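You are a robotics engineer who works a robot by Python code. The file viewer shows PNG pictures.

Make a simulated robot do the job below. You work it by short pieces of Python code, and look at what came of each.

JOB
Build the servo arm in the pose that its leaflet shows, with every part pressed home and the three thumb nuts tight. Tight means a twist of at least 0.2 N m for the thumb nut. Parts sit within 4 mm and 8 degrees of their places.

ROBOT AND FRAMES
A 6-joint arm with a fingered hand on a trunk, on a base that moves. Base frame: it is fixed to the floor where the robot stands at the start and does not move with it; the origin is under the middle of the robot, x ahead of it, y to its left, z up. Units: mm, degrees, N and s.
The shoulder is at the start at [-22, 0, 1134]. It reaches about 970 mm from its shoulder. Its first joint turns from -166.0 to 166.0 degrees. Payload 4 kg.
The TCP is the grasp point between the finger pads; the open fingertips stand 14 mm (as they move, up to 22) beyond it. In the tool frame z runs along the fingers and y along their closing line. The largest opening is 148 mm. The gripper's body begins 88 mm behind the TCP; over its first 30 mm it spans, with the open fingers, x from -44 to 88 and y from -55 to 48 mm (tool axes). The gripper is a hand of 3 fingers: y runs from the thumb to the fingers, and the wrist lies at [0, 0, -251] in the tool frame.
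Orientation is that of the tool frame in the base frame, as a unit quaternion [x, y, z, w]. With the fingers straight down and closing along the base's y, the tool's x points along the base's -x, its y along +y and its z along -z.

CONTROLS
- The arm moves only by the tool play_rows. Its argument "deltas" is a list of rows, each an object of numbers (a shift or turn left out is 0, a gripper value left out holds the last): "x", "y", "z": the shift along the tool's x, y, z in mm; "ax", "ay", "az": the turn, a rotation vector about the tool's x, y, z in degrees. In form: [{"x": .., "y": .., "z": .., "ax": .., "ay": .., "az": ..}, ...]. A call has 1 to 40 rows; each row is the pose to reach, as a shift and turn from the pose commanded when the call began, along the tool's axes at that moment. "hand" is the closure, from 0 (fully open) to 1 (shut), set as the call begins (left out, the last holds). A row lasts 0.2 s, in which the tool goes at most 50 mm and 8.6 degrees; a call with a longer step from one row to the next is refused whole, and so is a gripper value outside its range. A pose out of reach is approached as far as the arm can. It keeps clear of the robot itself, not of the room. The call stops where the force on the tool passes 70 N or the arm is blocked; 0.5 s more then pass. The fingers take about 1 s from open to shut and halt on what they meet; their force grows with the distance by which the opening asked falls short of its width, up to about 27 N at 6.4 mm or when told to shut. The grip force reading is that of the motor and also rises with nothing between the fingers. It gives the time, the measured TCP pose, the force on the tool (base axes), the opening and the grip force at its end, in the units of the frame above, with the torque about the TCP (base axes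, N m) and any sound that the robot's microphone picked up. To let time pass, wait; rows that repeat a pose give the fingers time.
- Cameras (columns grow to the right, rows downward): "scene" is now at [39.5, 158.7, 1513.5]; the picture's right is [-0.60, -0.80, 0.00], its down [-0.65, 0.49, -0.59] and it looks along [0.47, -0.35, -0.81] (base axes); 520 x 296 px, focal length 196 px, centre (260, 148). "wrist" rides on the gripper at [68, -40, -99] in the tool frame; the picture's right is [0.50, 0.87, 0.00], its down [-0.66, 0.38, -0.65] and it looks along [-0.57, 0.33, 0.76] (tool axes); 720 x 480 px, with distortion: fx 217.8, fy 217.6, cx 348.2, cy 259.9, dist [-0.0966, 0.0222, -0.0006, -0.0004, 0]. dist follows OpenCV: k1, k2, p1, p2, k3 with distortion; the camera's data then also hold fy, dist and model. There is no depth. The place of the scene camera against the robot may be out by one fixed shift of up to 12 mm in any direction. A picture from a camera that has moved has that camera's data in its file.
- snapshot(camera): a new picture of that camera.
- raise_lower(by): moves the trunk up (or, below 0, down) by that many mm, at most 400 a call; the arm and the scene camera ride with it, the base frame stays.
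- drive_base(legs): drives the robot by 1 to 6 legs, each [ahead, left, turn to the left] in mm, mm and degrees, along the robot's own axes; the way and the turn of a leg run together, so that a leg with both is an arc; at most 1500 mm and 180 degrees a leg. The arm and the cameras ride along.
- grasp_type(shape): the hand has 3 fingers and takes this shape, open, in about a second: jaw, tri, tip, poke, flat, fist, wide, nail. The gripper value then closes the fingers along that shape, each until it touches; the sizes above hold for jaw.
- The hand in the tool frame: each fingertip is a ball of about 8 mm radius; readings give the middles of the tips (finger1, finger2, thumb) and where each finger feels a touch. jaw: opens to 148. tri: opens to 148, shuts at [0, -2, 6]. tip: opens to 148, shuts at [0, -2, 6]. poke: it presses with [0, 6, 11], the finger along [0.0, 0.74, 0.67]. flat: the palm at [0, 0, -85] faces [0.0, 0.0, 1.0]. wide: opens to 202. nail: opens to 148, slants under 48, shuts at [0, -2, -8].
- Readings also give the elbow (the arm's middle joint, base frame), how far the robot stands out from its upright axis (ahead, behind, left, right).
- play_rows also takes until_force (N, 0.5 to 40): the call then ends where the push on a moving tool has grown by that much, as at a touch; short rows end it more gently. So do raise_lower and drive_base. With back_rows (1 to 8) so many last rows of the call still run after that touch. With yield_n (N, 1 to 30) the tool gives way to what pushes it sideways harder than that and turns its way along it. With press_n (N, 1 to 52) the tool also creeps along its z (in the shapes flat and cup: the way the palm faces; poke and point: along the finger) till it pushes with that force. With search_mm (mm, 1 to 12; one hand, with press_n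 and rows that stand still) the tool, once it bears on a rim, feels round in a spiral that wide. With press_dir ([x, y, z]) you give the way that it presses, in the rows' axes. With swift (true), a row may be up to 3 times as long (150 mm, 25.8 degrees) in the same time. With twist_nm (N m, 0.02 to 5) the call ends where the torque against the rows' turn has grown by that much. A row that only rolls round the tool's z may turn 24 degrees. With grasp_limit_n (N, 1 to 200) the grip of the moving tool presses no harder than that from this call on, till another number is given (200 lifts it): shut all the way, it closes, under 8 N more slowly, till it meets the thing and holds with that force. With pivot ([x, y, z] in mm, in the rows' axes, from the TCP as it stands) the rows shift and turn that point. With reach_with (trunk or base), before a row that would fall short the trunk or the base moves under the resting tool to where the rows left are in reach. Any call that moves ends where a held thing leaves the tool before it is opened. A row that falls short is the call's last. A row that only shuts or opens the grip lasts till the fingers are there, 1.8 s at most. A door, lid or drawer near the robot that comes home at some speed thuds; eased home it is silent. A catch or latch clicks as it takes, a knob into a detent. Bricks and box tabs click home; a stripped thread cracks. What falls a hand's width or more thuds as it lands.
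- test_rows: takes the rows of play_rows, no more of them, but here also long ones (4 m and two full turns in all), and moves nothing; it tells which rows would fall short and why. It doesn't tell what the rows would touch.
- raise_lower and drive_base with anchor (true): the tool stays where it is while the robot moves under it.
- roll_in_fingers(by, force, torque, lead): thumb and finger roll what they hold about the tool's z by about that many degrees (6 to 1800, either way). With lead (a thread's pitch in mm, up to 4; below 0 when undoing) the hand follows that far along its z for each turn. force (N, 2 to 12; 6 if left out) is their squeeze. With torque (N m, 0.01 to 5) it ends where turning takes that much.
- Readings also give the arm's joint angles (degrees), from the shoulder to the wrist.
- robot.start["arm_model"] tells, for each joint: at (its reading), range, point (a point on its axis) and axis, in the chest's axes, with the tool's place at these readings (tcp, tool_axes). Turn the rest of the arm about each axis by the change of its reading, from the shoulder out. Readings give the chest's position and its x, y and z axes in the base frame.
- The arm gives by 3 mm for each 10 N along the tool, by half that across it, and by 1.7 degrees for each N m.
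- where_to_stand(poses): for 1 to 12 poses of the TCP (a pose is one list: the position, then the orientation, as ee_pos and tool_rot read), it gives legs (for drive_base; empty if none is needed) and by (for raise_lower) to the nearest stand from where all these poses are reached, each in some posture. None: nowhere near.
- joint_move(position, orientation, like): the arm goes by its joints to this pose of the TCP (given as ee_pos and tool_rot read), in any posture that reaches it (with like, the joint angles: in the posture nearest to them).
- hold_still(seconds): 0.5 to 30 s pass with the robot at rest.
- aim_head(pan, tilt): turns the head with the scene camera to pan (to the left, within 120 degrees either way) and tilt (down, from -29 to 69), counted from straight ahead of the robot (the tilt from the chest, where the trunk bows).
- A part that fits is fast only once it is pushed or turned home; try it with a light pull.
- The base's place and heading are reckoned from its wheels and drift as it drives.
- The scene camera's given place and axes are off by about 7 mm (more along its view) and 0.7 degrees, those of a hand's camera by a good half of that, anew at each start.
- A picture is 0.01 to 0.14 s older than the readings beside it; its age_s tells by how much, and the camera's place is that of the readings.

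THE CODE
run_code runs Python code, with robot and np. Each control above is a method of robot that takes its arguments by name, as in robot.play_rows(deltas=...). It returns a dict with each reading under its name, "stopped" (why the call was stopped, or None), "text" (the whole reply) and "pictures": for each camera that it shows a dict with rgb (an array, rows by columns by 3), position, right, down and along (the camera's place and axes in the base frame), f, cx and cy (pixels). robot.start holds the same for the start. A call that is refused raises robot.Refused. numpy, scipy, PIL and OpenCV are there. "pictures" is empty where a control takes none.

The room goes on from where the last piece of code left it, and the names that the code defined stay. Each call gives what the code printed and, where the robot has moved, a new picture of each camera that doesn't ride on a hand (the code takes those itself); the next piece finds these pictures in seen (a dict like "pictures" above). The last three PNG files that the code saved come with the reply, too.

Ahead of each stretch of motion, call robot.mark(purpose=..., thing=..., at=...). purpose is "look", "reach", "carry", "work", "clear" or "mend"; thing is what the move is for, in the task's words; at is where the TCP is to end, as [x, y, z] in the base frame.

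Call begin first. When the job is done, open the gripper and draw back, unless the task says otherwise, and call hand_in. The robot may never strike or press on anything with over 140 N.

Request:
begin()

```text
The code runs in /workdir/runs/start0.
time_s: 0.0
ee_pos: [108.5, -409.9, 1063.4]
tool_rot: [0.0, 1.0, 0.0, -0.001]
wrist_force: [-0.9, 0.3, 0.0]
torque: [0.03, -0.03, -0.01]
opening: 147.9
grip_force: 0.1
shape: jaw
fingertips: [[71.3, 40.7, 6.0], [-70.4, 40.9, 5.6], [0.4, -82.1, 6.2]]
joint angles: [75.4, 12.5, 0.0, 111.9, 8.5, 54.2, -170.3]
elbow: [52.0, -115.7, 1486.4]
trunk travel left (down, up): [-283.0, 34.0]
robot x, y, heading: [-0.7, -0.5, 0.0]
stands out: [260.0, 272.0, 354.0, 502.0]
chest position: [-50.2, 0.1, 1138.1]
chest axes: [[0.9924, 0.0, -0.1229], [0.0, 1.0, 0.0], [0.1229, 0.0, 0.9924]]
head pan, tilt: [-37.1, 54.0]
at 0 s; pictures: scene
```

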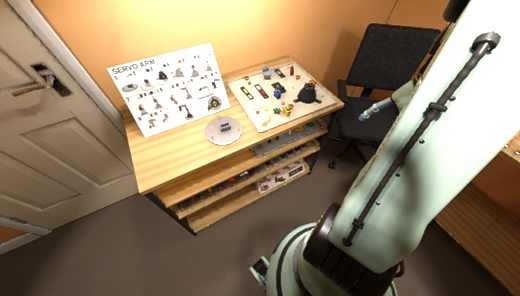

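```python
import json, cv2
from PIL import Image
s=robot.start
for k,v in s.items():
    if k!='pictures': print(k,':',v)
for c,p in s['pictures'].items():
    print(c,{k:v for k,v in p.items() if k!='rgb'})
def save(img,name,scale=1,crop=None):
    if crop is not None:
        x0,y0,x1,y1=crop; img=img[y0:y1,x0:x1]
    if scale!=1: img=cv2.resize(img,None,fx=scale,fy=scale,interpolation=cv2.INTER_CUBIC)
    Image.fromarray(img).save(name)
save(s['pictures']['scene']['rgb'],'a.png',5,(90,30,360,200))
w=robot.snapshot(camera='wrist')
print(w.keys())
wp=w['pictures']['wrist']
print({k:v for k,v in wp.items() if k!='rgb'})
save(wp['rgb'],'b.png',2)
```

```text
stopped : None
text : time_s: 0.0
ee_pos: [108.5, -409.9, 1063.4]
tool_rot: [0.0, 1.0, 0.0, -0.001]
wrist_force: [-0.9, 0.3, 0.0]
torque: [0.03, -0.03, -0.01]
opening: 147.9
grip_force: 0.1
shape: jaw
fingertips: [[71.3, 40.7, 6.0], [-70.4, 40.9, 5.6], [0.4, -82.1, 6.2]]
joint angles: [75.4, 12.5, 0.0, 111.9, 8.5, 54.2, -170.3]
elbow: [52.0, -115.7, 1486.4]
trunk travel left (down, up): [-283.0, 34.0]
robot x, y, heading: [-0.7, -0.5, 0.0]
stands out: [260.0, 272.0, 354.0, 502.0]
chest position: [-50.2, 0.1, 1138.1]
chest axes: [[0.9924, 0.0, -0.1229], [0.0, 1.0, 0.0], [0.1229, 0.0, 0.9924]]
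head pan, tilt: [-37.1, 54.0]
time_s : 0.0
ee_pos : [108.5, -409.9, 1063.4]
tool_rot : [0.0, 1.0, 0.0, -0.001]
wrist_force : [-0.9, 0.3, 0.0]
torque : [0.03, -0.03, -0.01]
opening : 147.9
grip_force : 0.1
shape : jaw
fingertips : [[71.3, 40.7, 6.0], [-70.4, 40.9, 5.6], [0.4, -82.1, 6.2]]
joint angles : [75.4, 12.5, 0.0, 111.9, 8.5, 54.2, -170.3]
elbow : [52.0, -115.7, 1486.4]
trunk travel left (down, up) : [-283.0, 34.0]
robot x, y, heading : [-0.7, -0.5, 0.0]
stands out : [260.0, 272.0, 354.0, 502.0]
chest position : [-50.2, 0.1, 1138.1]
chest axes : [[0.9924, 0.0, -0.1229], [0.0, 1.0, 0.0], [0.1229, 0.0, 0.9924]]
head pan, tilt : [-37.1, 54.0]
arm_model : {'at': [75.41, 12.46, 0.0, 111.85, 8.45, 54.2, -170.28], 'range': [[-164.0, 164.0], [-84.0, 118.0], [0.0, 0.0], [2.0, 147.0], [-164.0, 164.0], [-115.0, 115.0], [-172.0, 172.0]], 'point': [[30.0, 0.0, -167.5], [30.0, 0.0, 0.0], [36.1, -23.4, 109.7], [59.7, -114.1, 357.4], [88.1, -223.2, 326.5], [137.0, -411.1, 194.0], [145.6, -411.1, 124.5]], 'axis': [[0.0, 0.0, -1.0], [0.9678, 0.2519, 0.0], [0.0, 0.0, 0.0], [0.9678, 0.2519, 0.0], [0.208, -0.7994, -0.5636], [0.9781, 0.1689, 0.1214], [0.1232, 0.0, -0.9924]], 'slides': [False, False, False, False, False, False, False], 'tcp': [167.9, -411.1, -54.8], 'tool_axes': [[-0.9924, 0.0, -0.1232], [0.0, 1.0, 0.0], [0.1232, 0.0, -0.9924]]}
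scene {'position': array([  39.5,  158.7, 1513.5]), 'right': array([-0.6032, -0.7976,  0.    ]), 'down': array([-0.6451,  0.4879, -0.5881]), 'along': array([ 0.4691, -0.3547, -0.8088]), 'f': 195.6, 'cx': 260.0, 'cy': 148.0, 'age_s': 0.106}
wrist {'position': array([  39.3, -450.8, 1163.4]), 'right': array([-4.992e-01,  8.665e-01,  8.000e-04]), 'down': array([0.656 , 0.3773, 0.6538]), 'along': array([ 0.5661,  0.3269, -0.7567]), 'f': 217.8, 'cx': 348.2, 'cy': 259.9, 'fy': 217.6, 'dist': array([-0.0966,  0.0222, -0.0006, -0.0004,  0.    ]), 'model': 'radial', 'age_s': 0.086}
dict_keys(['stopped', 'text', 'taken', 'pictures'])
{'position': array([  39.3, -450.8, 1163.4]), 'right': array([-4.992e-01,  8.665e-01,  8.000e-04]), 'down': array([0.656 , 0.3773, 0.6538]), 'along': array([ 0.5661,  0.3269, -0.7567]), 'f': 217.8, 'cx': 348.2, 'cy': 259.9, 'fy': 217.6, 'dist': array([-0.0966,  0.0222, -0.0006, -0.0004,  0.    ]), 'model': 'radial', 'age_s': 0.086}
at 0 s; pictures: a.png, b.png
```

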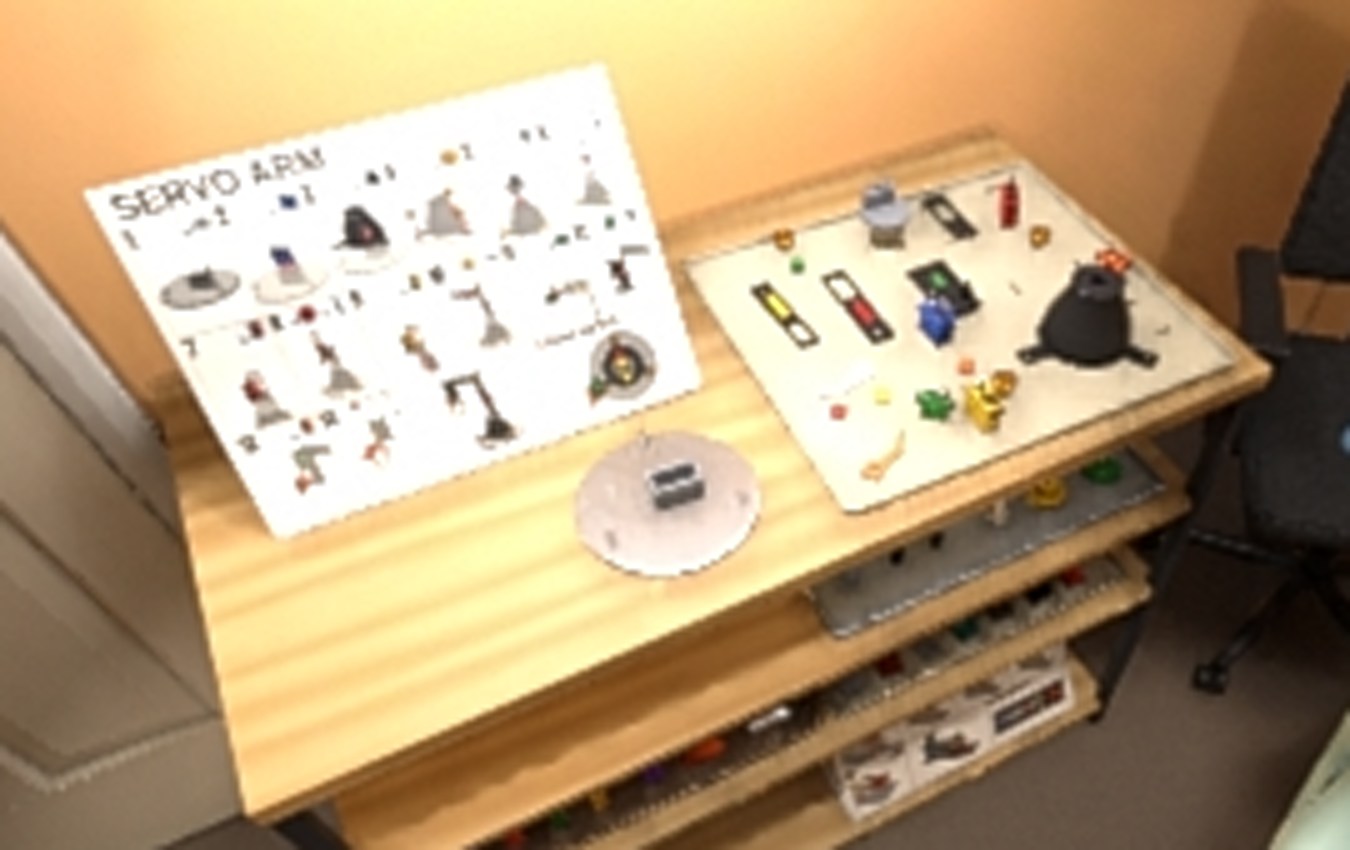

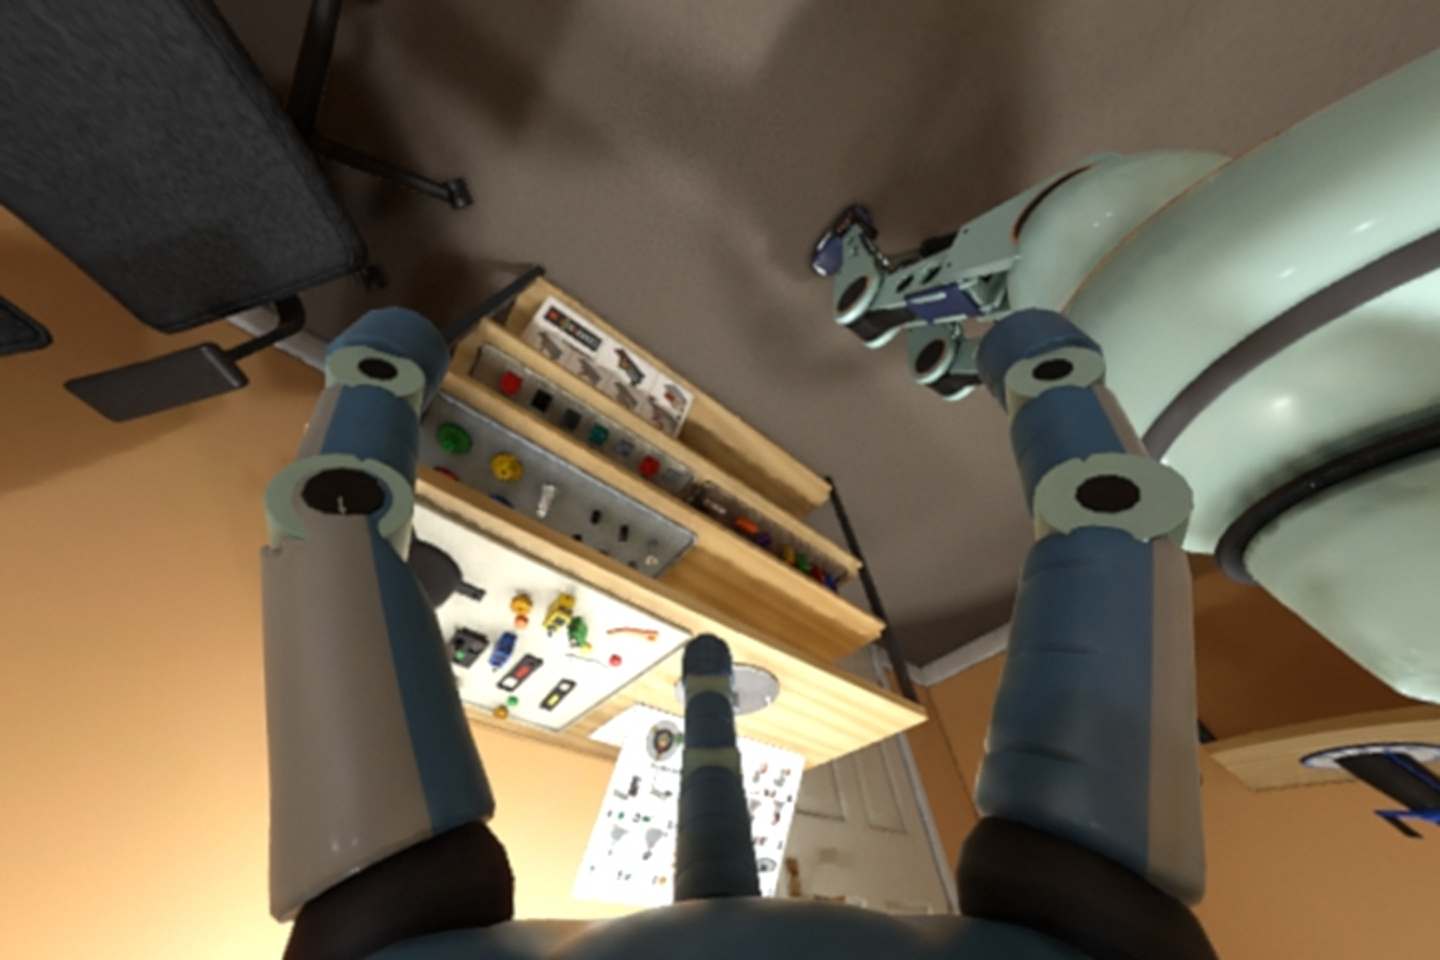

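```python
from scipy.spatial.transform import Rotation as Rot
np.set_printoptions(precision=1,suppress=True,linewidth=160)
def KD(p):
    K=np.array([[p['f'],0,p['cx']],[0,p.get('fy',p['f']),p['cy']],[0,0,1.]])
    D=np.array(p.get('dist',np.zeros(5)),float)
    return K,D
def RC(p): return np.array([p['right'],p['down'],p['along']],float).T
def ray(p,u,v):
    K,D=KD(p)
    n=cv2.undistortPointsIter(np.array([[[u,v]]],float),K,D,None,None,(cv2.TERM_CRITERIA_COUNT|cv2.TERM_CRITERIA_EPS,100,1e-9))[0,0]
    d=RC(p)@np.array([n[0],n[1],1.]); return np.array(p['position'],float),d/np.linalg.norm(d)
def proj(p,X):
    K,D=KD(p); X=np.atleast_2d(np.array(X,float))
    c=(X-p['position'])@RC(p)
    uv,_=cv2.projectPoints(c.reshape(-1,1,3),np.zeros(3),np.zeros(3),K,D)
    return uv.reshape(-1,2)
def onz(p,u,v,z):
    o,d=ray(p,u,v); return o+d*(z-o[2])/d[2]
def tri(*obs):
    A=np.zeros((3,3));b=np.zeros(3);rs=[]
    for p,u,v in obs:
        o,d=ray(p,u,v);M=np.eye(3)-np.outer(d,d);A+=M;b+=M@o;rs.append((o,M))
    X=np.linalg.solve(A,b)
    return X,[round(float(np.linalg.norm(M@(X-o))),1) for o,M in rs]
sc0=s['pictures']['scene']; w0=wp
def A(u,v): return (sc0,90+(u+.5)/5-.5,30+(v+.5)/5-.5)
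def B(u,v): return (w0,(u+.5)/2-.5,(v+.5)/2-.5)
print('table near-left',tri(A(246,812),B(928,714)))
print('tray near-left',tri(A(848,513),B(692,634)))
print('tray far-left',tri(A(683,263),B(560,731)))
print('leaf bottom right',tri(A(703,385),B(637,704)))
print('leaf bottom left',tri(A(278,538),B(805,757)))
print('leaf top right',tri(A(603,63),B(572,897)))
print('red ball',tri(A(838,411),B(615,660)))
print('green ball',tri(A(797,265),B(513,701)))
```

```text
table near-left (array([540.4, 348.1, 805.8]), [19.7, 19.7])
tray near-left (array([ 511.2, -195.7,  807.4]), [12.4, 12.4])
tray far-left (array([ 919. , -262.4,  818.5]), [13.4, 13.4])
leaf bottom right (array([ 739.1, -177.3,  812.8]), [11.3, 11.3])
leaf bottom left (array([786.1, 240. , 819.5]), [15.0, 15.0])
leaf top right (array([ 878.7, -196.7, 1080.3]), [9.6, 9.6])
red ball (array([ 624.8, -266.7,  811.5]), [11.3, 11.3])
green ball (array([ 848.1, -371.7,  812.6]), [10.6, 10.6])
at 0 s; pictures: none, as the robot has not moved
```

```python
for n,(u,v) in dict(tNL=(246,812),tNR=(1270,372),tFR=(995,130),trayNL=(848,513),trayNR=(1240,368),trayFR=(1035,165),trayFL=(683,263),base=(668,503),lBL=(278,538),lBR=(703,385),cone=(1085,335)).items():
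    print(n,onz(*A(u,v),805))
print(robot.where_to_stand(poses=[[600,-50,1000,0,1,0,0],[850,-600,850,0,1,0,0],[550,-600,850,0,1,0,0],[850,-300,850,0,1,0,0],[600,-50,1100,0,1,0,0]]))
import inspect
print([m for m in dir(robot) if not m.startswith('_')])
```

```text
tNL [564.8 346.4 805. ]
tNR [ 412.8 -684.7  805. ]
tFR [ 954.4 -777.7  805. ]
trayNL [ 526.9 -205.   805. ]
trayNR [ 436.3 -664.1  805. ]
trayFR [ 858.2 -761.5  805. ]
trayFL [ 956.  -283.1  805. ]
base [641.1 -74.9 805. ]
lBL [823.2 237.6 805. ]
lBR [ 761.7 -189.6  805. ]
cone [ 575.4 -570.   805. ]
{'stopped': None, 'text': 'legs: None\nby: None', 'legs': None, 'by': None, 'pictures': {}}
['Refused', 'start']
at 0 s; pictures: scene
```

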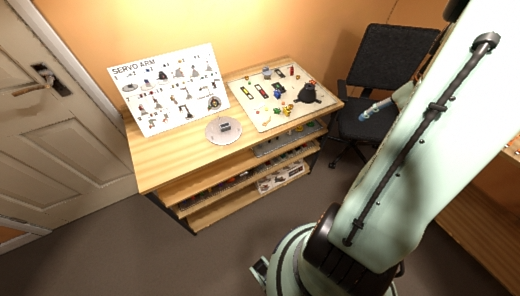

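```python
P=dict(base=(668,503),cone=(1085,335),redservo=(1008,210),link_far=(950,217),turn=(885,230),nut1=(783,240),nut2=(1040,237),red2=(1115,262),greenknob=(797,265),linkY=(785,315),linkR=(858,307),blk=(943,287),blue=(937,323),yel=(985,408),grn=(935,405),orange=(885,455))
XY={}
for n,(u,v) in P.items():
    XY[n]=onz(*A(u,v),812); print(n,XY[n])
def wts(names,z=830,extra=[]):
    r=robot.where_to_stand(poses=[[XY[n][0],XY[n][1],z,0,1,0,0] for n in names]+extra); return r['legs'],r['by']
for n in ['redservo','link_far','turn','nut1','red2']:
    print(n,wts([n]),wts([n,'base']))
print(wts(['redservo','link_far','turn','nut1','red2','base','cone'],extra=[[641,-75,1050,0,1,0,0]]))
```

```text
base [635.1 -72.6 812. ]
cone [ 570.1 -562.8  812. ]
redservo [ 796.4 -655.9  812. ]
link_far [ 828.4 -589.   812. ]
turn [ 855.4 -508.5  812. ]
nut1 [ 913.4 -398.2  812. ]
nut2 [ 731.6 -648.6  812. ]
red2 [ 642.4 -684.7  812. ]
greenknob [ 863.1 -383.3  812. ]
linkY [ 796.6 -320.   812. ]
linkR [ 758.6 -393.5  812. ]
blk [ 728.4 -493.1  812. ]
blue [ 683.6 -446.5  812. ]
yel [ 550.4 -398.9  812. ]
grn [ 584.8 -360.8  812. ]
orange [ 560.1 -275.8  812. ]
redservo (None, None) (None, None)
link_far (None, None) (None, None)
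turn (None, None) (None, None)
nut1 (None, None) (None, None)
red2 ([[150.0, -375.0, 0.0]], 0.0) ([[150.0, -375.0, 0.0]], 0.0)
(None, None)
at 0 s; pictures: scene
```

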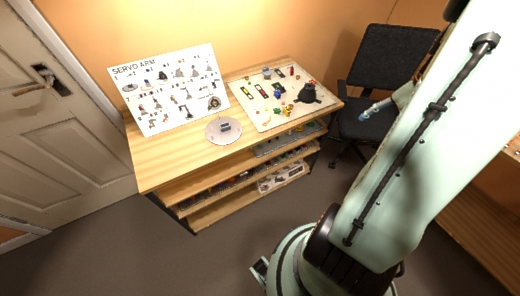

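```python
def q_of(R): return Rot.from_matrix(R).as_quat().tolist()
Rdown=Rot.from_quat([0,1,0,0]).as_matrix()
def Rtilt(tilt,az=0,yaw=0):
    # lean so that fingers point outward (direction az) by tilt
    ax=np.array([np.sin(np.radians(az)),-np.cos(np.radians(az)),0])
    return Rot.from_rotvec(ax*np.radians(tilt)).as_matrix()@Rot.from_euler('z',yaw,degrees=True).as_matrix()@Rdown
print(Rtilt(20))
for x in [650,700,750,800,850,900]:
    for t in [0,15,30]:
        r=robot.where_to_stand(poses=[[x,-400,820]+q_of(Rtilt(t))]); print(x,t,r['legs'],r['by'])
r=robot.test_rows(deltas=[{'x':-600,'y':300,'z':200}]); print(r['text'])
r=robot.test_rows(deltas=[{'x':-500,'y':400,'z':200}]); print(r['text'])
r=robot.test_rows(deltas=[{'x':-650,'y':400,'z':200}]); print(r['text'])
r=robot.test_rows(deltas=[{'x':-750,'y':400,'z':200}]); print(r['text'])
```

```text
[[-0.9  0.   0.3]
 [ 0.   1.   0. ]
 [-0.3  0.  -0.9]]
650 0 [[150.0, -150.0, 0.0]] 0.0
650 15 [[150.0, -75.0, 0.0]] 0.0
650 30 [[75.0, -75.0, 0.0]] 0.0
700 0 [[150.0, -300.0, 0.0]] 0.0
700 15 [[150.0, -150.0, 0.0]] 0.0
700 30 [[150.0, -75.0, 0.0]] 0.0
750 0 [[150.0, -300.0, 0.0]] 0.0
750 15 [[150.0, -300.0, 0.0]] 0.0
750 30 [[150.0, -150.0, 0.0]] 0.0
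800 0 [[150.0, -300.0, 0.0]] 0.0
800 15 [[150.0, -300.0, 0.0]] 0.0
800 30 [[150.0, -225.0, 0.0]] 0.0
850 0 None None
850 15 [[150.0, -300.0, 0.0]] 0.0
850 30 [[150.0, -300.0, 0.0]] 0.0
900 0 None None
900 15 [[150.0, -375.0, 0.0], [0.0, 0.0, 90.0]] -100.0
900 30 [[150.0, -300.0, 0.0]] 0.0
would fall short: row 1 (row 1: the arm is stretched; short by 19.0 mm and 0.0 degrees; no clear posture reaches the last pose from here; it does with the base 100.0 mm ahead and 0.0 to the left; it does with the tool turned by [0.0, -30.0, 0.0] degrees about the base axes; with reach_with the robot looks for a place from which the rows are in reach)
fingertips at the last pose, as now bent (base frame): [[637.0, -70.0, 857.0], [779.0, -70.0, 857.0], [708.0, -193.0, 857.0]]
every row is in reach
fingertips at the last pose, as now bent (base frame): [[537.0, 30.0, 857.0], [679.0, 30.0, 857.0], [608.0, -93.0, 857.0]]
would fall short: row 1 (row 1: the arm is stretched; short by 70.0 mm and 0.0 degrees; no clear posture reaches the last pose from here; it does with the base 200.0 mm ahead and 0.0 to the left; it does with the tool turned by [0.0, -30.0, 0.0] degrees about the base axes; with reach_with the robot looks for a place from which the rows are in reach)
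fingertips at the last pose, as now bent (base frame): [[687.0, 30.0, 857.0], [829.0, 30.0, 857.0], [758.0, -93.0, 857.0]]
would fall short: row 1 (row 1: the arm is stretched; short by 190.0 mm and 0.0 degrees; no clear posture reaches the last pose from here; it does with the base 300.0 mm ahead and 0.0 to the left; with reach_with the robot looks for a place from which the rows are in reach)
fingertips at the last pose, as now bent (base frame): [[787.0, 30.0, 857.0], [929.0, 30.0, 857.0], [858.0, -93.0, 857.0]]
at 0 s; pictures: scene
```

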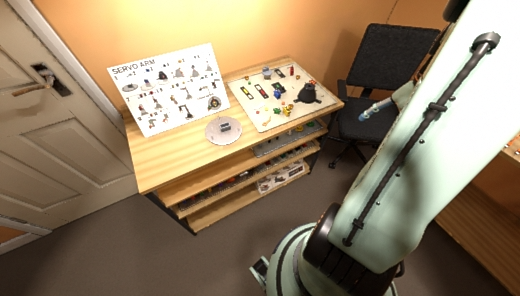

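```python
imgs=[robot.snapshot(camera='scene')['pictures']['scene']['rgb'].astype(float) for i in range(6)]
m=np.mean(imgs,0)
g=(255*(m/255)**0.6).astype(np.uint8)
save(g,'a.png',4,(110,60,440,296))
imgs=[robot.snapshot(camera='wrist')['pictures']['wrist']['rgb'].astype(float) for i in range(6)]
m=np.mean(imgs,0).astype(np.uint8)
save(m,'b.png',5,(190,220,480,470))
```

```text
at 0 s; pictures: a.png, b.png
```

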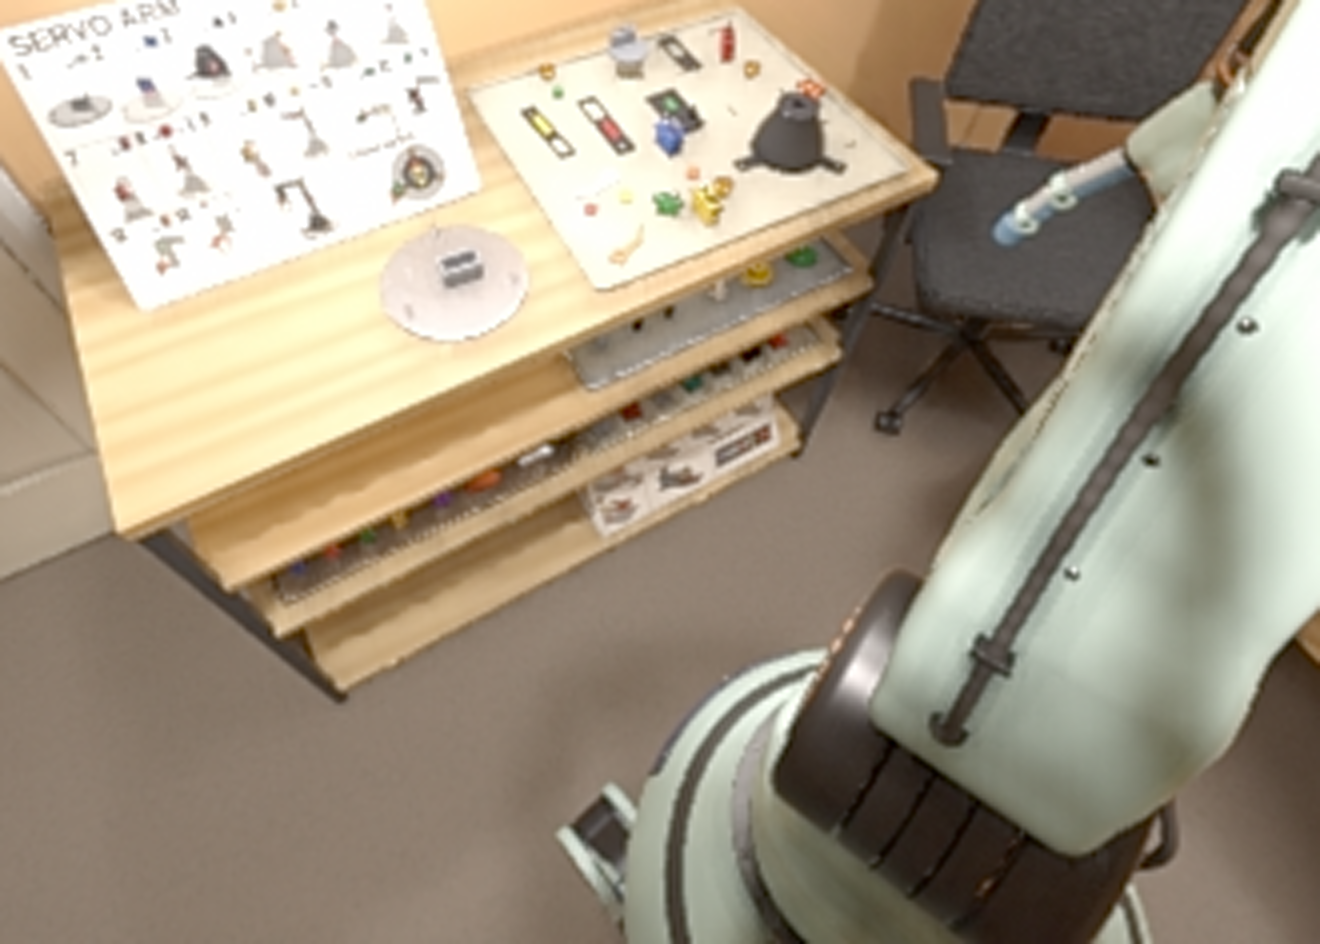

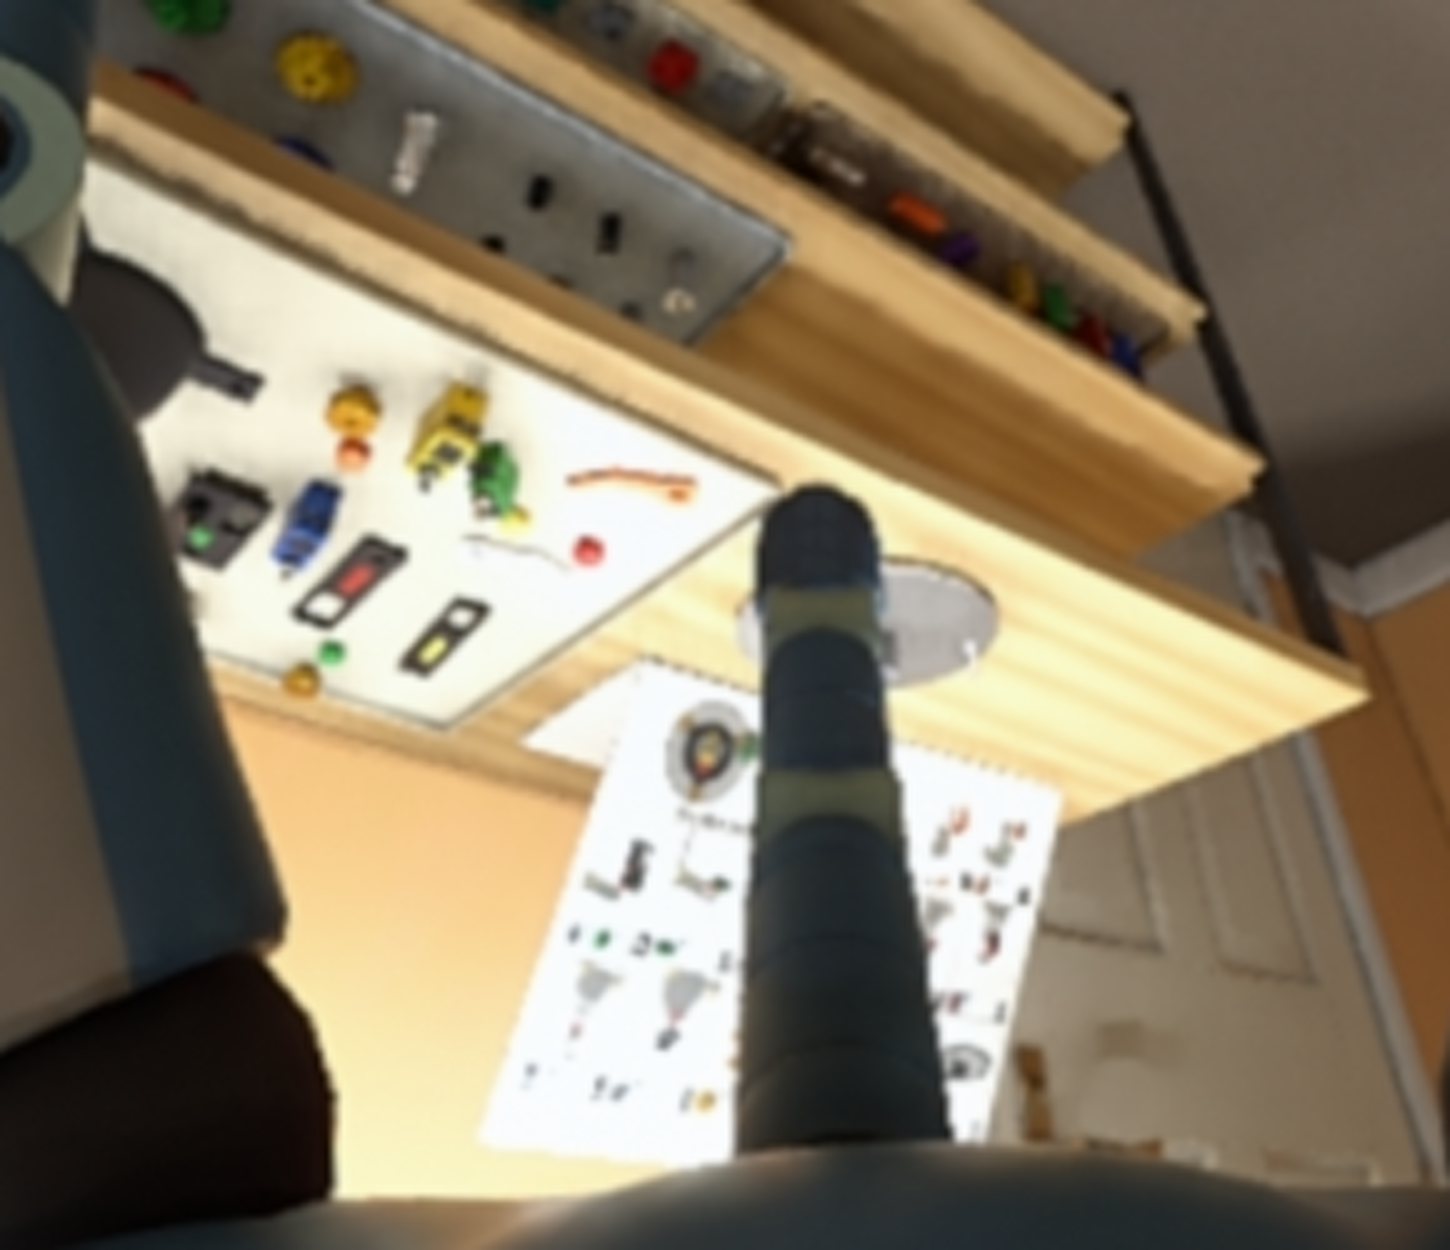

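```python
def A2(u,v): return (sc0,110+(u+.5)/4-.5,60+(v+.5)/4-.5)
for n,(u,v) in dict(footL=(342,702),footR=(797,458),wheel=(888,432),wheel2=(1060,350),rfoot=(560,835),rfoot2=(612,785)).items(): print(n,onz(*A2(u,v),0))
print('wrist feet',onz(*B(540,266),0),onz(*B(829,477),0),onz(*B(460,192),25))
print('robot foot wrist',onz(*B(815,265),0),onz(*B(860,208),0))
print('seat',[onz(*A2(*p),480) for p in [(915,290),(935,315),(925,160)]], 'arm',onz(*A2(930,160),680))
for z in [790,800,810,820]:
    print(z,onz(*A(246,812),z),onz(*B(928,714),z),onz(*A(848,513),z),onz(*B(692,634),z))
```

```text
footL [579.2 338.4   0. ]
footR [ 435.6 -675.1    0. ]
wheel [ 359.5 -883.9    0. ]
wheel2 [  262.  -1388.8    -0. ]
rfoot [174.1 143.    0. ]
rfoot2 [180.  30.   0.]
wrist feet [ 395.2 -681.4    0. ] [530.8 333.8   0. ] [ 326.6 -881.9   25. ]
robot foot wrist [  64.6 -107.1    0. ] [-83.5 -94.3   0. ]
seat [array([ 419.4, -810.7,  480. ]), array([ 362.5, -793.7,  480. ]), array([  630.3, -1095.7,   480. ])] arm [ 511.2 -859.4  680. ]
790 [575.9 350.3 790. ] [531.5 364.5 790. ] [ 537.2 -212.7  790. ] [ 514.7 -184.9  790. ]
800 [568.5 347.7 800. ] [518.3 342.7 800. ] [ 530.3 -207.6  800. ] [ 501.9 -192.   800. ]
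810 [561.1 345.  810. ] [505.2 320.9 810. ] [ 523.4 -202.5  810. ] [ 489.2 -199.1  810. ]
820 [553.7 342.4 820. ] [492. 299. 820.] [ 516.5 -197.3  820. ] [ 476.5 -206.2  820. ]
at 0 s; pictures: none, as the robot has not moved
```

```python
import time,pickle,os
from scipy.spatial.transform import Slerp
ST={'r':s}
LOG=[]
def pose(r=None):
    r=r or ST['r']
    return np.array(r['ee_pos'],float),Rot.from_quat(r['tool_rot']).as_matrix()
def upd(r,show=True):
    if 'ee_pos' in r: ST['r']=r
    LOG.append({k:v for k,v in r.items() if k!='pictures'})
    if show: brief(r)
    return r
def brief(r):
    print('t',r.get('time_s'),'pos',r.get('ee_pos'),'rot',r.get('tool_rot'),'F',r.get('wrist_force'),'T',r.get('torque'),'open',r.get('opening'),'gf',r.get('grip_force'),'stopped',r.get('stopped'))
    known=('time_s','ee_pos','tool_rot','wrist_force','torque','opening','grip_force','shape','elbow','trunk travel','robot x','stands out','chest','head pan')
    for l in r['text'].split('\n'):
        if not l.startswith(known): print('   ',l)
def row_of(p,R,p0,R0):
    d=R0.T@(p-p0); a=Rot.from_matrix(R0.T@R).as_rotvec(degrees=True)
    return dict(x=float(d[0]),y=float(d[1]),z=float(d[2]),ax=float(a[0]),ay=float(a[1]),az=float(a[2]))
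def plan(wps,v=40,w=7.0,blend=25,vend=None,start=None):
    """wps: list of (p,R); smooth path from the present pose; returns poses, one per row"""
    p0,R0=start or pose()
    Ps=[p0];Rs=[R0]
    for p,R in wps:
        Ps.append(np.array(p,float) if p is not None else Ps[-1]); Rs.append(R if R is not None else Rs[-1])
    dp=[];dq=[]
    for i in range(len(Ps)-1):
        rv=Rot.from_matrix(Rs[i].T@Rs[i+1]).as_rotvec()
        L=max(np.linalg.norm(Ps[i+1]-Ps[i]),np.degrees(np.linalg.norm(rv))*v/w,1e-3)
        n=max(int(L*2),2)
        ts=np.arange(n)/n
        dp.append(Ps[i]+np.outer(ts,Ps[i+1]-Ps[i]))
        dq.append((Rot.from_matrix(Rs[i])*Rot.from_rotvec(np.outer(ts,rv))).as_quat())
    dp=np.vstack(dp+[Ps[-1][None]]);dq=np.vstack(dq+[Rot.from_matrix(Rs[-1]).as_quat()[None]])
    for i in range(1,len(dq)):
        if dq[i]@dq[i-1]<0: dq[i]=-dq[i]
    N=len(dp)
    if blend>0 and len(wps)>1:
        X=np.hstack([dp,dq]);C=np.vstack([np.zeros(7),np.cumsum(X,0)]);Y=X.copy()
        for i in range(N):
            h=min(int(blend*2),i,N-1-i); Y[i]=(C[i+h+1]-C[i-h])/(2*h+1)
        dp,dq=Y[:,:3],Y[:,3:]
    L=(N-1)*0.5
    ve=vend or v*0.3
    ss=[];x=0;cur=0
    while x<L-1e-6:
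        cur=min(v,cur+v*0.4,np.sqrt(ve**2+2*v*0.3*max(L-x-ve,0))); x+=cur; ss.append(x)
    ss=np.array(ss)*L/ss[-1]
    idx=np.clip(np.round(ss*2).astype(int),0,N-1)
    return [(dp[i],Rot.from_quat(dq[i]).as_matrix()) for i in idx]
def rows_of(pl):
    p0,R0=pose(); return [row_of(p,R,p0,R0) for p,R in pl]
def check(wps,**k):
    rows=rows_of(plan(wps,**k)); n=len(rows)
    r=robot.test_rows(deltas=rows if n<=40 else [rows[int(i)] for i in np.linspace(0,n-1,40)]); print(n,'rows:',r['text']); return 'every row' in r['text']
def move(wps,v=40,w=7.0,blend=25,vend=None,show=True,**kw):
    pl=plan(wps,v,w,blend,vend)
    while pl:
        n=len(pl) if len(pl)<=40 else min(40,(len(pl)+1)//2)
        r=upd(robot.play_rows(deltas=rows_of(pl[:n]),**kw),show and n==len(pl)); pl=pl[n:]
        if r['stopped']:
            print('STOPPED',r['stopped']);break
    return r
PICS={}
def shot(name,n=4,cam='wrist'):
    ps=[robot.snapshot(camera=cam)['pictures'][cam] for i in range(n)]
    p=dict(ps[-1]); p['f32']=np.mean([q['rgb'].astype(np.float32) for q in ps],0); p['rgb']=p['f32'].round().astype(np.uint8)
    p['tcp'],p['R']=pose(); p['tips']=ST['r'].get('fingertips'); p['base']=ST['r'].get('robot x, y, heading')
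    PICS[name]=p; return p
CAM=np.array([68,-40,-99.])
def Rlook(tilt,az): return Rtilt(tilt,az,az-30)
def campose(c,R): return (np.array(c,float)-R@CAM,R)
R1=Rlook(50,-8)
T1=campose((565,46,1085),R1); print(T1[0])
check([((380,-260,1110),Rlook(20,-10)),T1],blend=80)
```

```text
[ 690.4   29.  1081.8]
21 rows: every row is in reach
fingertips at the last pose, as now bent (base frame): [[679.0, 101.0, 1048.0], [747.0, 20.0, 1142.0], [659.0, -39.0, 1048.0]]
at 0 s; pictures: scene
```

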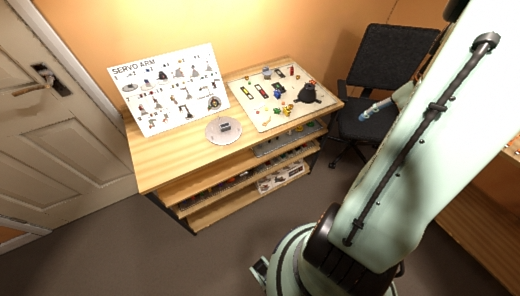

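```python
Ta=((600,-340,1060),Rlook(18,-15))
if check([Ta]):
    robot.mark(purpose='look',thing='parts on the tray, on the way to the leaflet',at=list(Ta[0]))
    move([Ta],hand=0.85)
    p=shot('tray0'); save(p['rgb'],'a.png',2)
```

```text
15 rows: every row is in reach
fingertips at the last pose, as now bent (base frame): [[582.0, -263.0, 1042.0], [677.0, -362.0, 1081.0], [546.0, -400.0, 1042.0]]
t 3.5 pos [599.4, -340.5, 1059.6] rot [0.379, 0.912, 0.021, 0.156] F [0.2, -1.2, -0.1] T [0.01, 0.01, -0.01] open 23.4 gf 0.0 stopped None
    fingertips: [[17.5, 9.4, 5.7], [-16.7, 10.0, 5.9], [0.2, -18.6, 6.3]]
    joint angles: [31.5, 39.2, 0.0, 63.1, 10.5, 54.6, -80.5]
    joints allow a turn about the tool's z of: [250.0, -90.0]
at 4 s; pictures: scene, a.png
```

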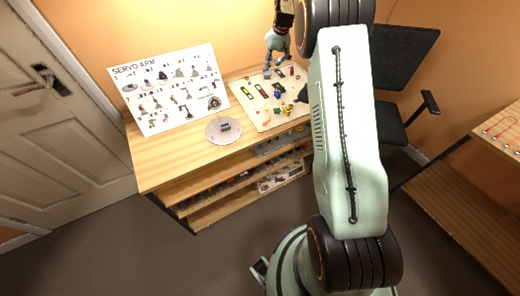

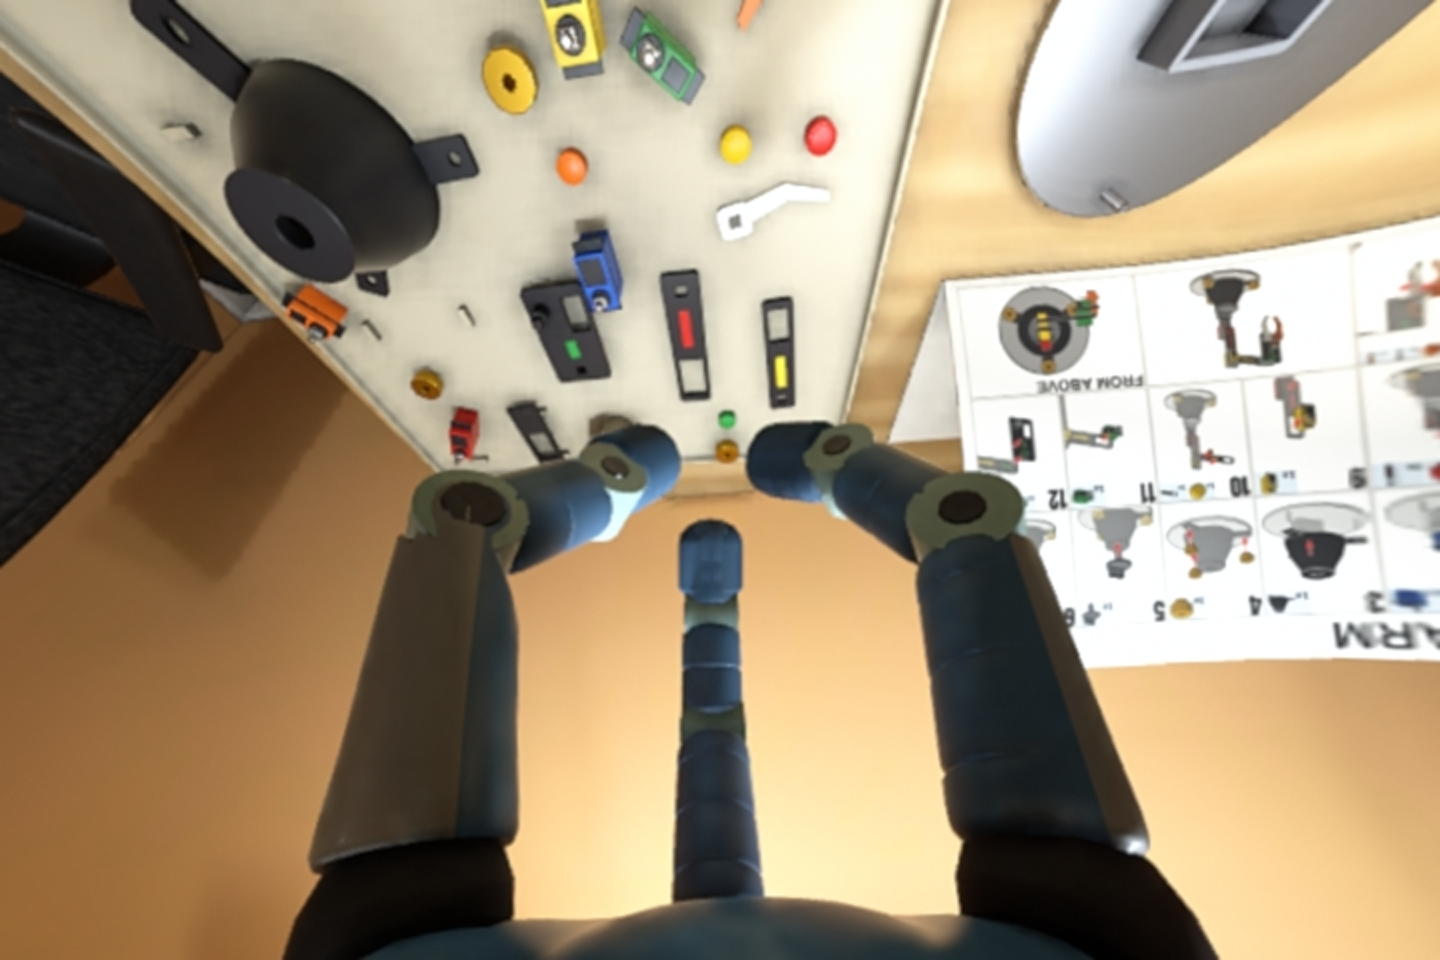

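```python
t0=PICS['tray0']
def H(p,u,v,sc=2,off=(0,0)): return (p,off[0]+(u+.5)/sc-.5,off[1]+(v+.5)/sc-.5)
print('leaf BR',tri(H(t0,943,281),B(637,704)),tri(H(t0,943,281),A(703,385)))
print('red cap',tri(H(t0,820,135),B(615,660)),tri(H(t0,820,135),A(838,411)))
print('green cap',tri(H(t0,727,418),B(513,701)),tri(H(t0,727,418),A(797,265)))
print('orange cap',tri(H(t0,572,166),B(521,621)))
print('leaf TR',tri(A(603,63),B(572,897)))
R1=Rlook(52,-8)
T1=campose((590,40,1070),R1); print(T1[0])
if check([T1]):
    robot.mark(purpose='look',thing='leaflet',at=list(T1[0]))
    move([T1],hand=1.0)
    p=shot('leaf0'); save(p['rgb'][::-1,::-1],'a.png',2)
```

```text
leaf BR (array([ 714.2, -179.4,  814.2]), [1.1, 1.1]) (array([ 719.4, -177.5,  828.8]), [13.2, 13.2])
red cap (array([ 600.1, -267.2,  814.5]), [1.0, 1.0]) (array([ 602.4, -263. ,  839. ]), [11.8, 11.8])
green cap (array([ 818.7, -369.1,  814.9]), [0.8, 0.8]) (array([ 821.8, -364.9,  829.9]), [13.5, 13.5])
orange cap (array([ 577. , -415.8,  813.4]), [0.9, 0.9])
leaf TR (array([ 878.7, -196.7, 1080.3]), [9.6, 9.6])
[ 715.4   23.  1071.2]
12 rows: every row is in reach
fingertips at the last pose, as now bent (base frame): [[716.0, 40.0, 1061.0], [732.0, 20.0, 1084.0], [712.0, 6.0, 1061.0]]
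t 6.6 pos [716.1, 21.4, 1072.5] rot [0.291, 0.851, 0.085, 0.43] F [0.0, 0.7, 0.6] T [-0.01, 0.01, -0.01] open 0.0 gf 27.5 stopped None
    fingertips: [[5.0, 2.7, 4.9], [-5.0, 3.0, 5.7], [0.0, -5.0, 5.1]]
    joint angles: [-5.3, 29.0, 0.0, 92.9, -91.8, 10.7, 39.4]
    joints allow a turn about the tool's z of: [130.0, -210.0]
at 7 s; pictures: scene, a.png
```

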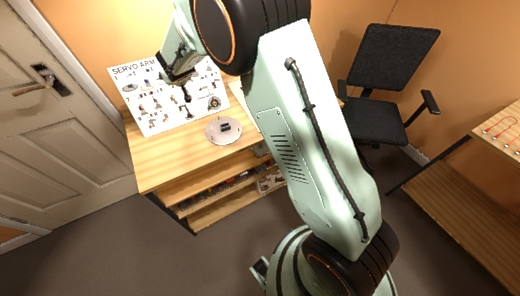

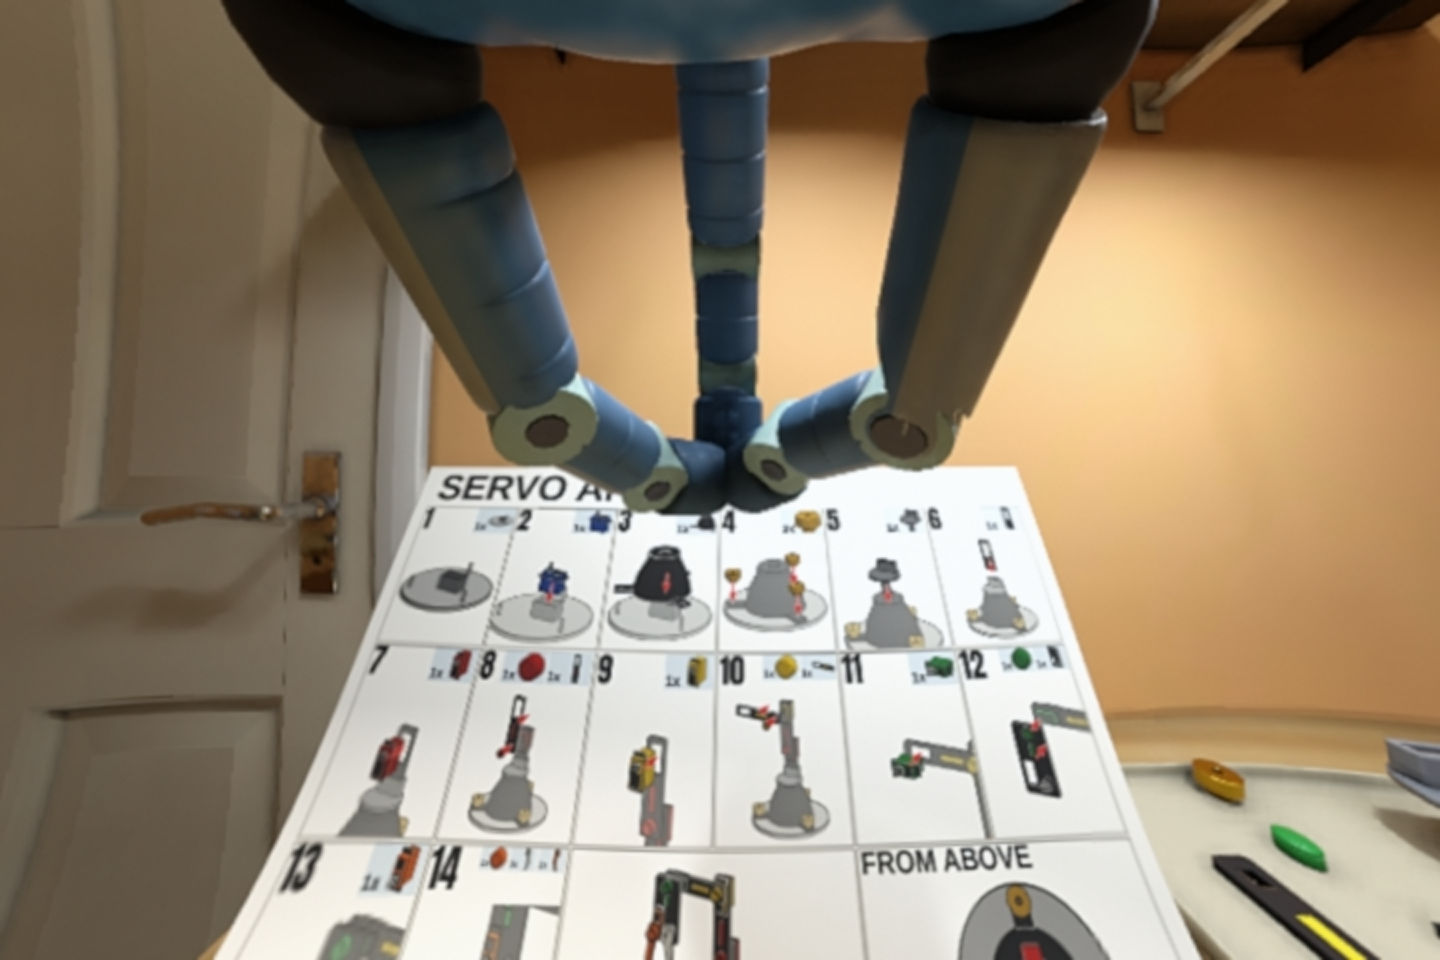

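```python
l0=PICS['leaf0']
def HR(p,u,v,sc=2): return (p,719-((u+.5)/sc-.5),479-((v+.5)/sc-.5))
pts=[]
for a,b in [((856,845),(1149,385)),((1127,838),(973,399)),((837,649),(1155,502)),((713,847),(1242,379)),((717,650),(1252,500))]:
    X,e=tri(HR(l0,*a),H(t0,*b)); print(X,e); pts.append(X)
X,e=tri(HR(l0,1016,466),B(572,897)); print('TR',X,e); pts.append(X)
pts.append(np.array([714.2,-179.4,814.2]))
pts=np.array(pts); c=pts.mean(0); n=np.linalg.svd(pts-c)[2][2]; n*=-np.sign(n[0]); print(n*100,(pts-c)@n)
def onplane(o,c,n):
    a,d=ray(*o); return a+d*((c-a)@n)/(d@n)
TL=onplane(HR(l0,431,466),c,n);TR=onplane(HR(l0,1016,466),c,n);print(TL,TR,np.linalg.norm(TR-TL))
ex=(TR-TL)/np.linalg.norm(TR-TL); ey=np.cross(ex,n); print(ex*100,ey*100,(pts[-1]-TL)@ex,(pts[-1]-TL)@ey)
LEAF=dict(o=TL,ex=ex,ey=ey,n=n)
def rectify(p,o,ex,ey,x0,y0,x1,y1,res,interp=cv2.INTER_CUBIC):
    xs=np.arange(x0,x1,1/res);ys=np.arange(y0,y1,1/res)
    G=o+xs[None,:,None]*ex+ys[:,None,None]*ey
    uv=fproj(p,G.reshape(-1,3)).reshape(len(ys),len(xs),2).astype(np.float32)
    return np.clip(cv2.remap(p.get('f32',p['rgb']),uv[...,0],uv[...,1],interp),0,255).astype(np.uint8)
def fproj(p,X):
    K,D=KD(p); c=(np.atleast_2d(X)-p['position'])@RC(p)
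    z=np.maximum(c[:,2],1e-3); x=c[:,0]/z;y=c[:,1]/z;r2=x*x+y*y
    k=1+D[0]*r2+D[1]*r2*r2
    xd=x*k+2*D[2]*x*y+D[3]*(r2+2*x*x); yd=y*k+D[2]*(r2+2*y*y)+2*D[3]*x*y
    return np.stack([K[0,0]*xd+K[0,2],K[1,1]*yd+K[1,2]],1).clip(-1e4,1e4)
save(rectify(l0,TL,ex,ey,-5,-5,435,310,3.5),'a.png')
```

```text
[777.2 -40.4 892.2] [1.7, 1.7]
[ 760.9 -171.4  891. ] [3.2, 3.2]
[824.2 -47.2 965.9] [1.3, 1.3]
[787.3  25.6 891.9] [2.3, 2.3]
[833.3  19.9 967.8] [3.1, 3.1]
TR [ 861.6 -197.1 1070.1] [3.5, 3.5]
[-85.4  11.9  50.6] [ 1.8 -0.5 -1.9  0.9 -0.8  1.  -0.4]
[ 919.2  222.4 1066.6] [ 860.7 -196.8 1066.6] 423.2859924651536
[-13.8 -99.    0. ] [-50.1   7.  -86.3] 426.28179588622515 292.35473902465617
at 7 s; pictures: a.png
```

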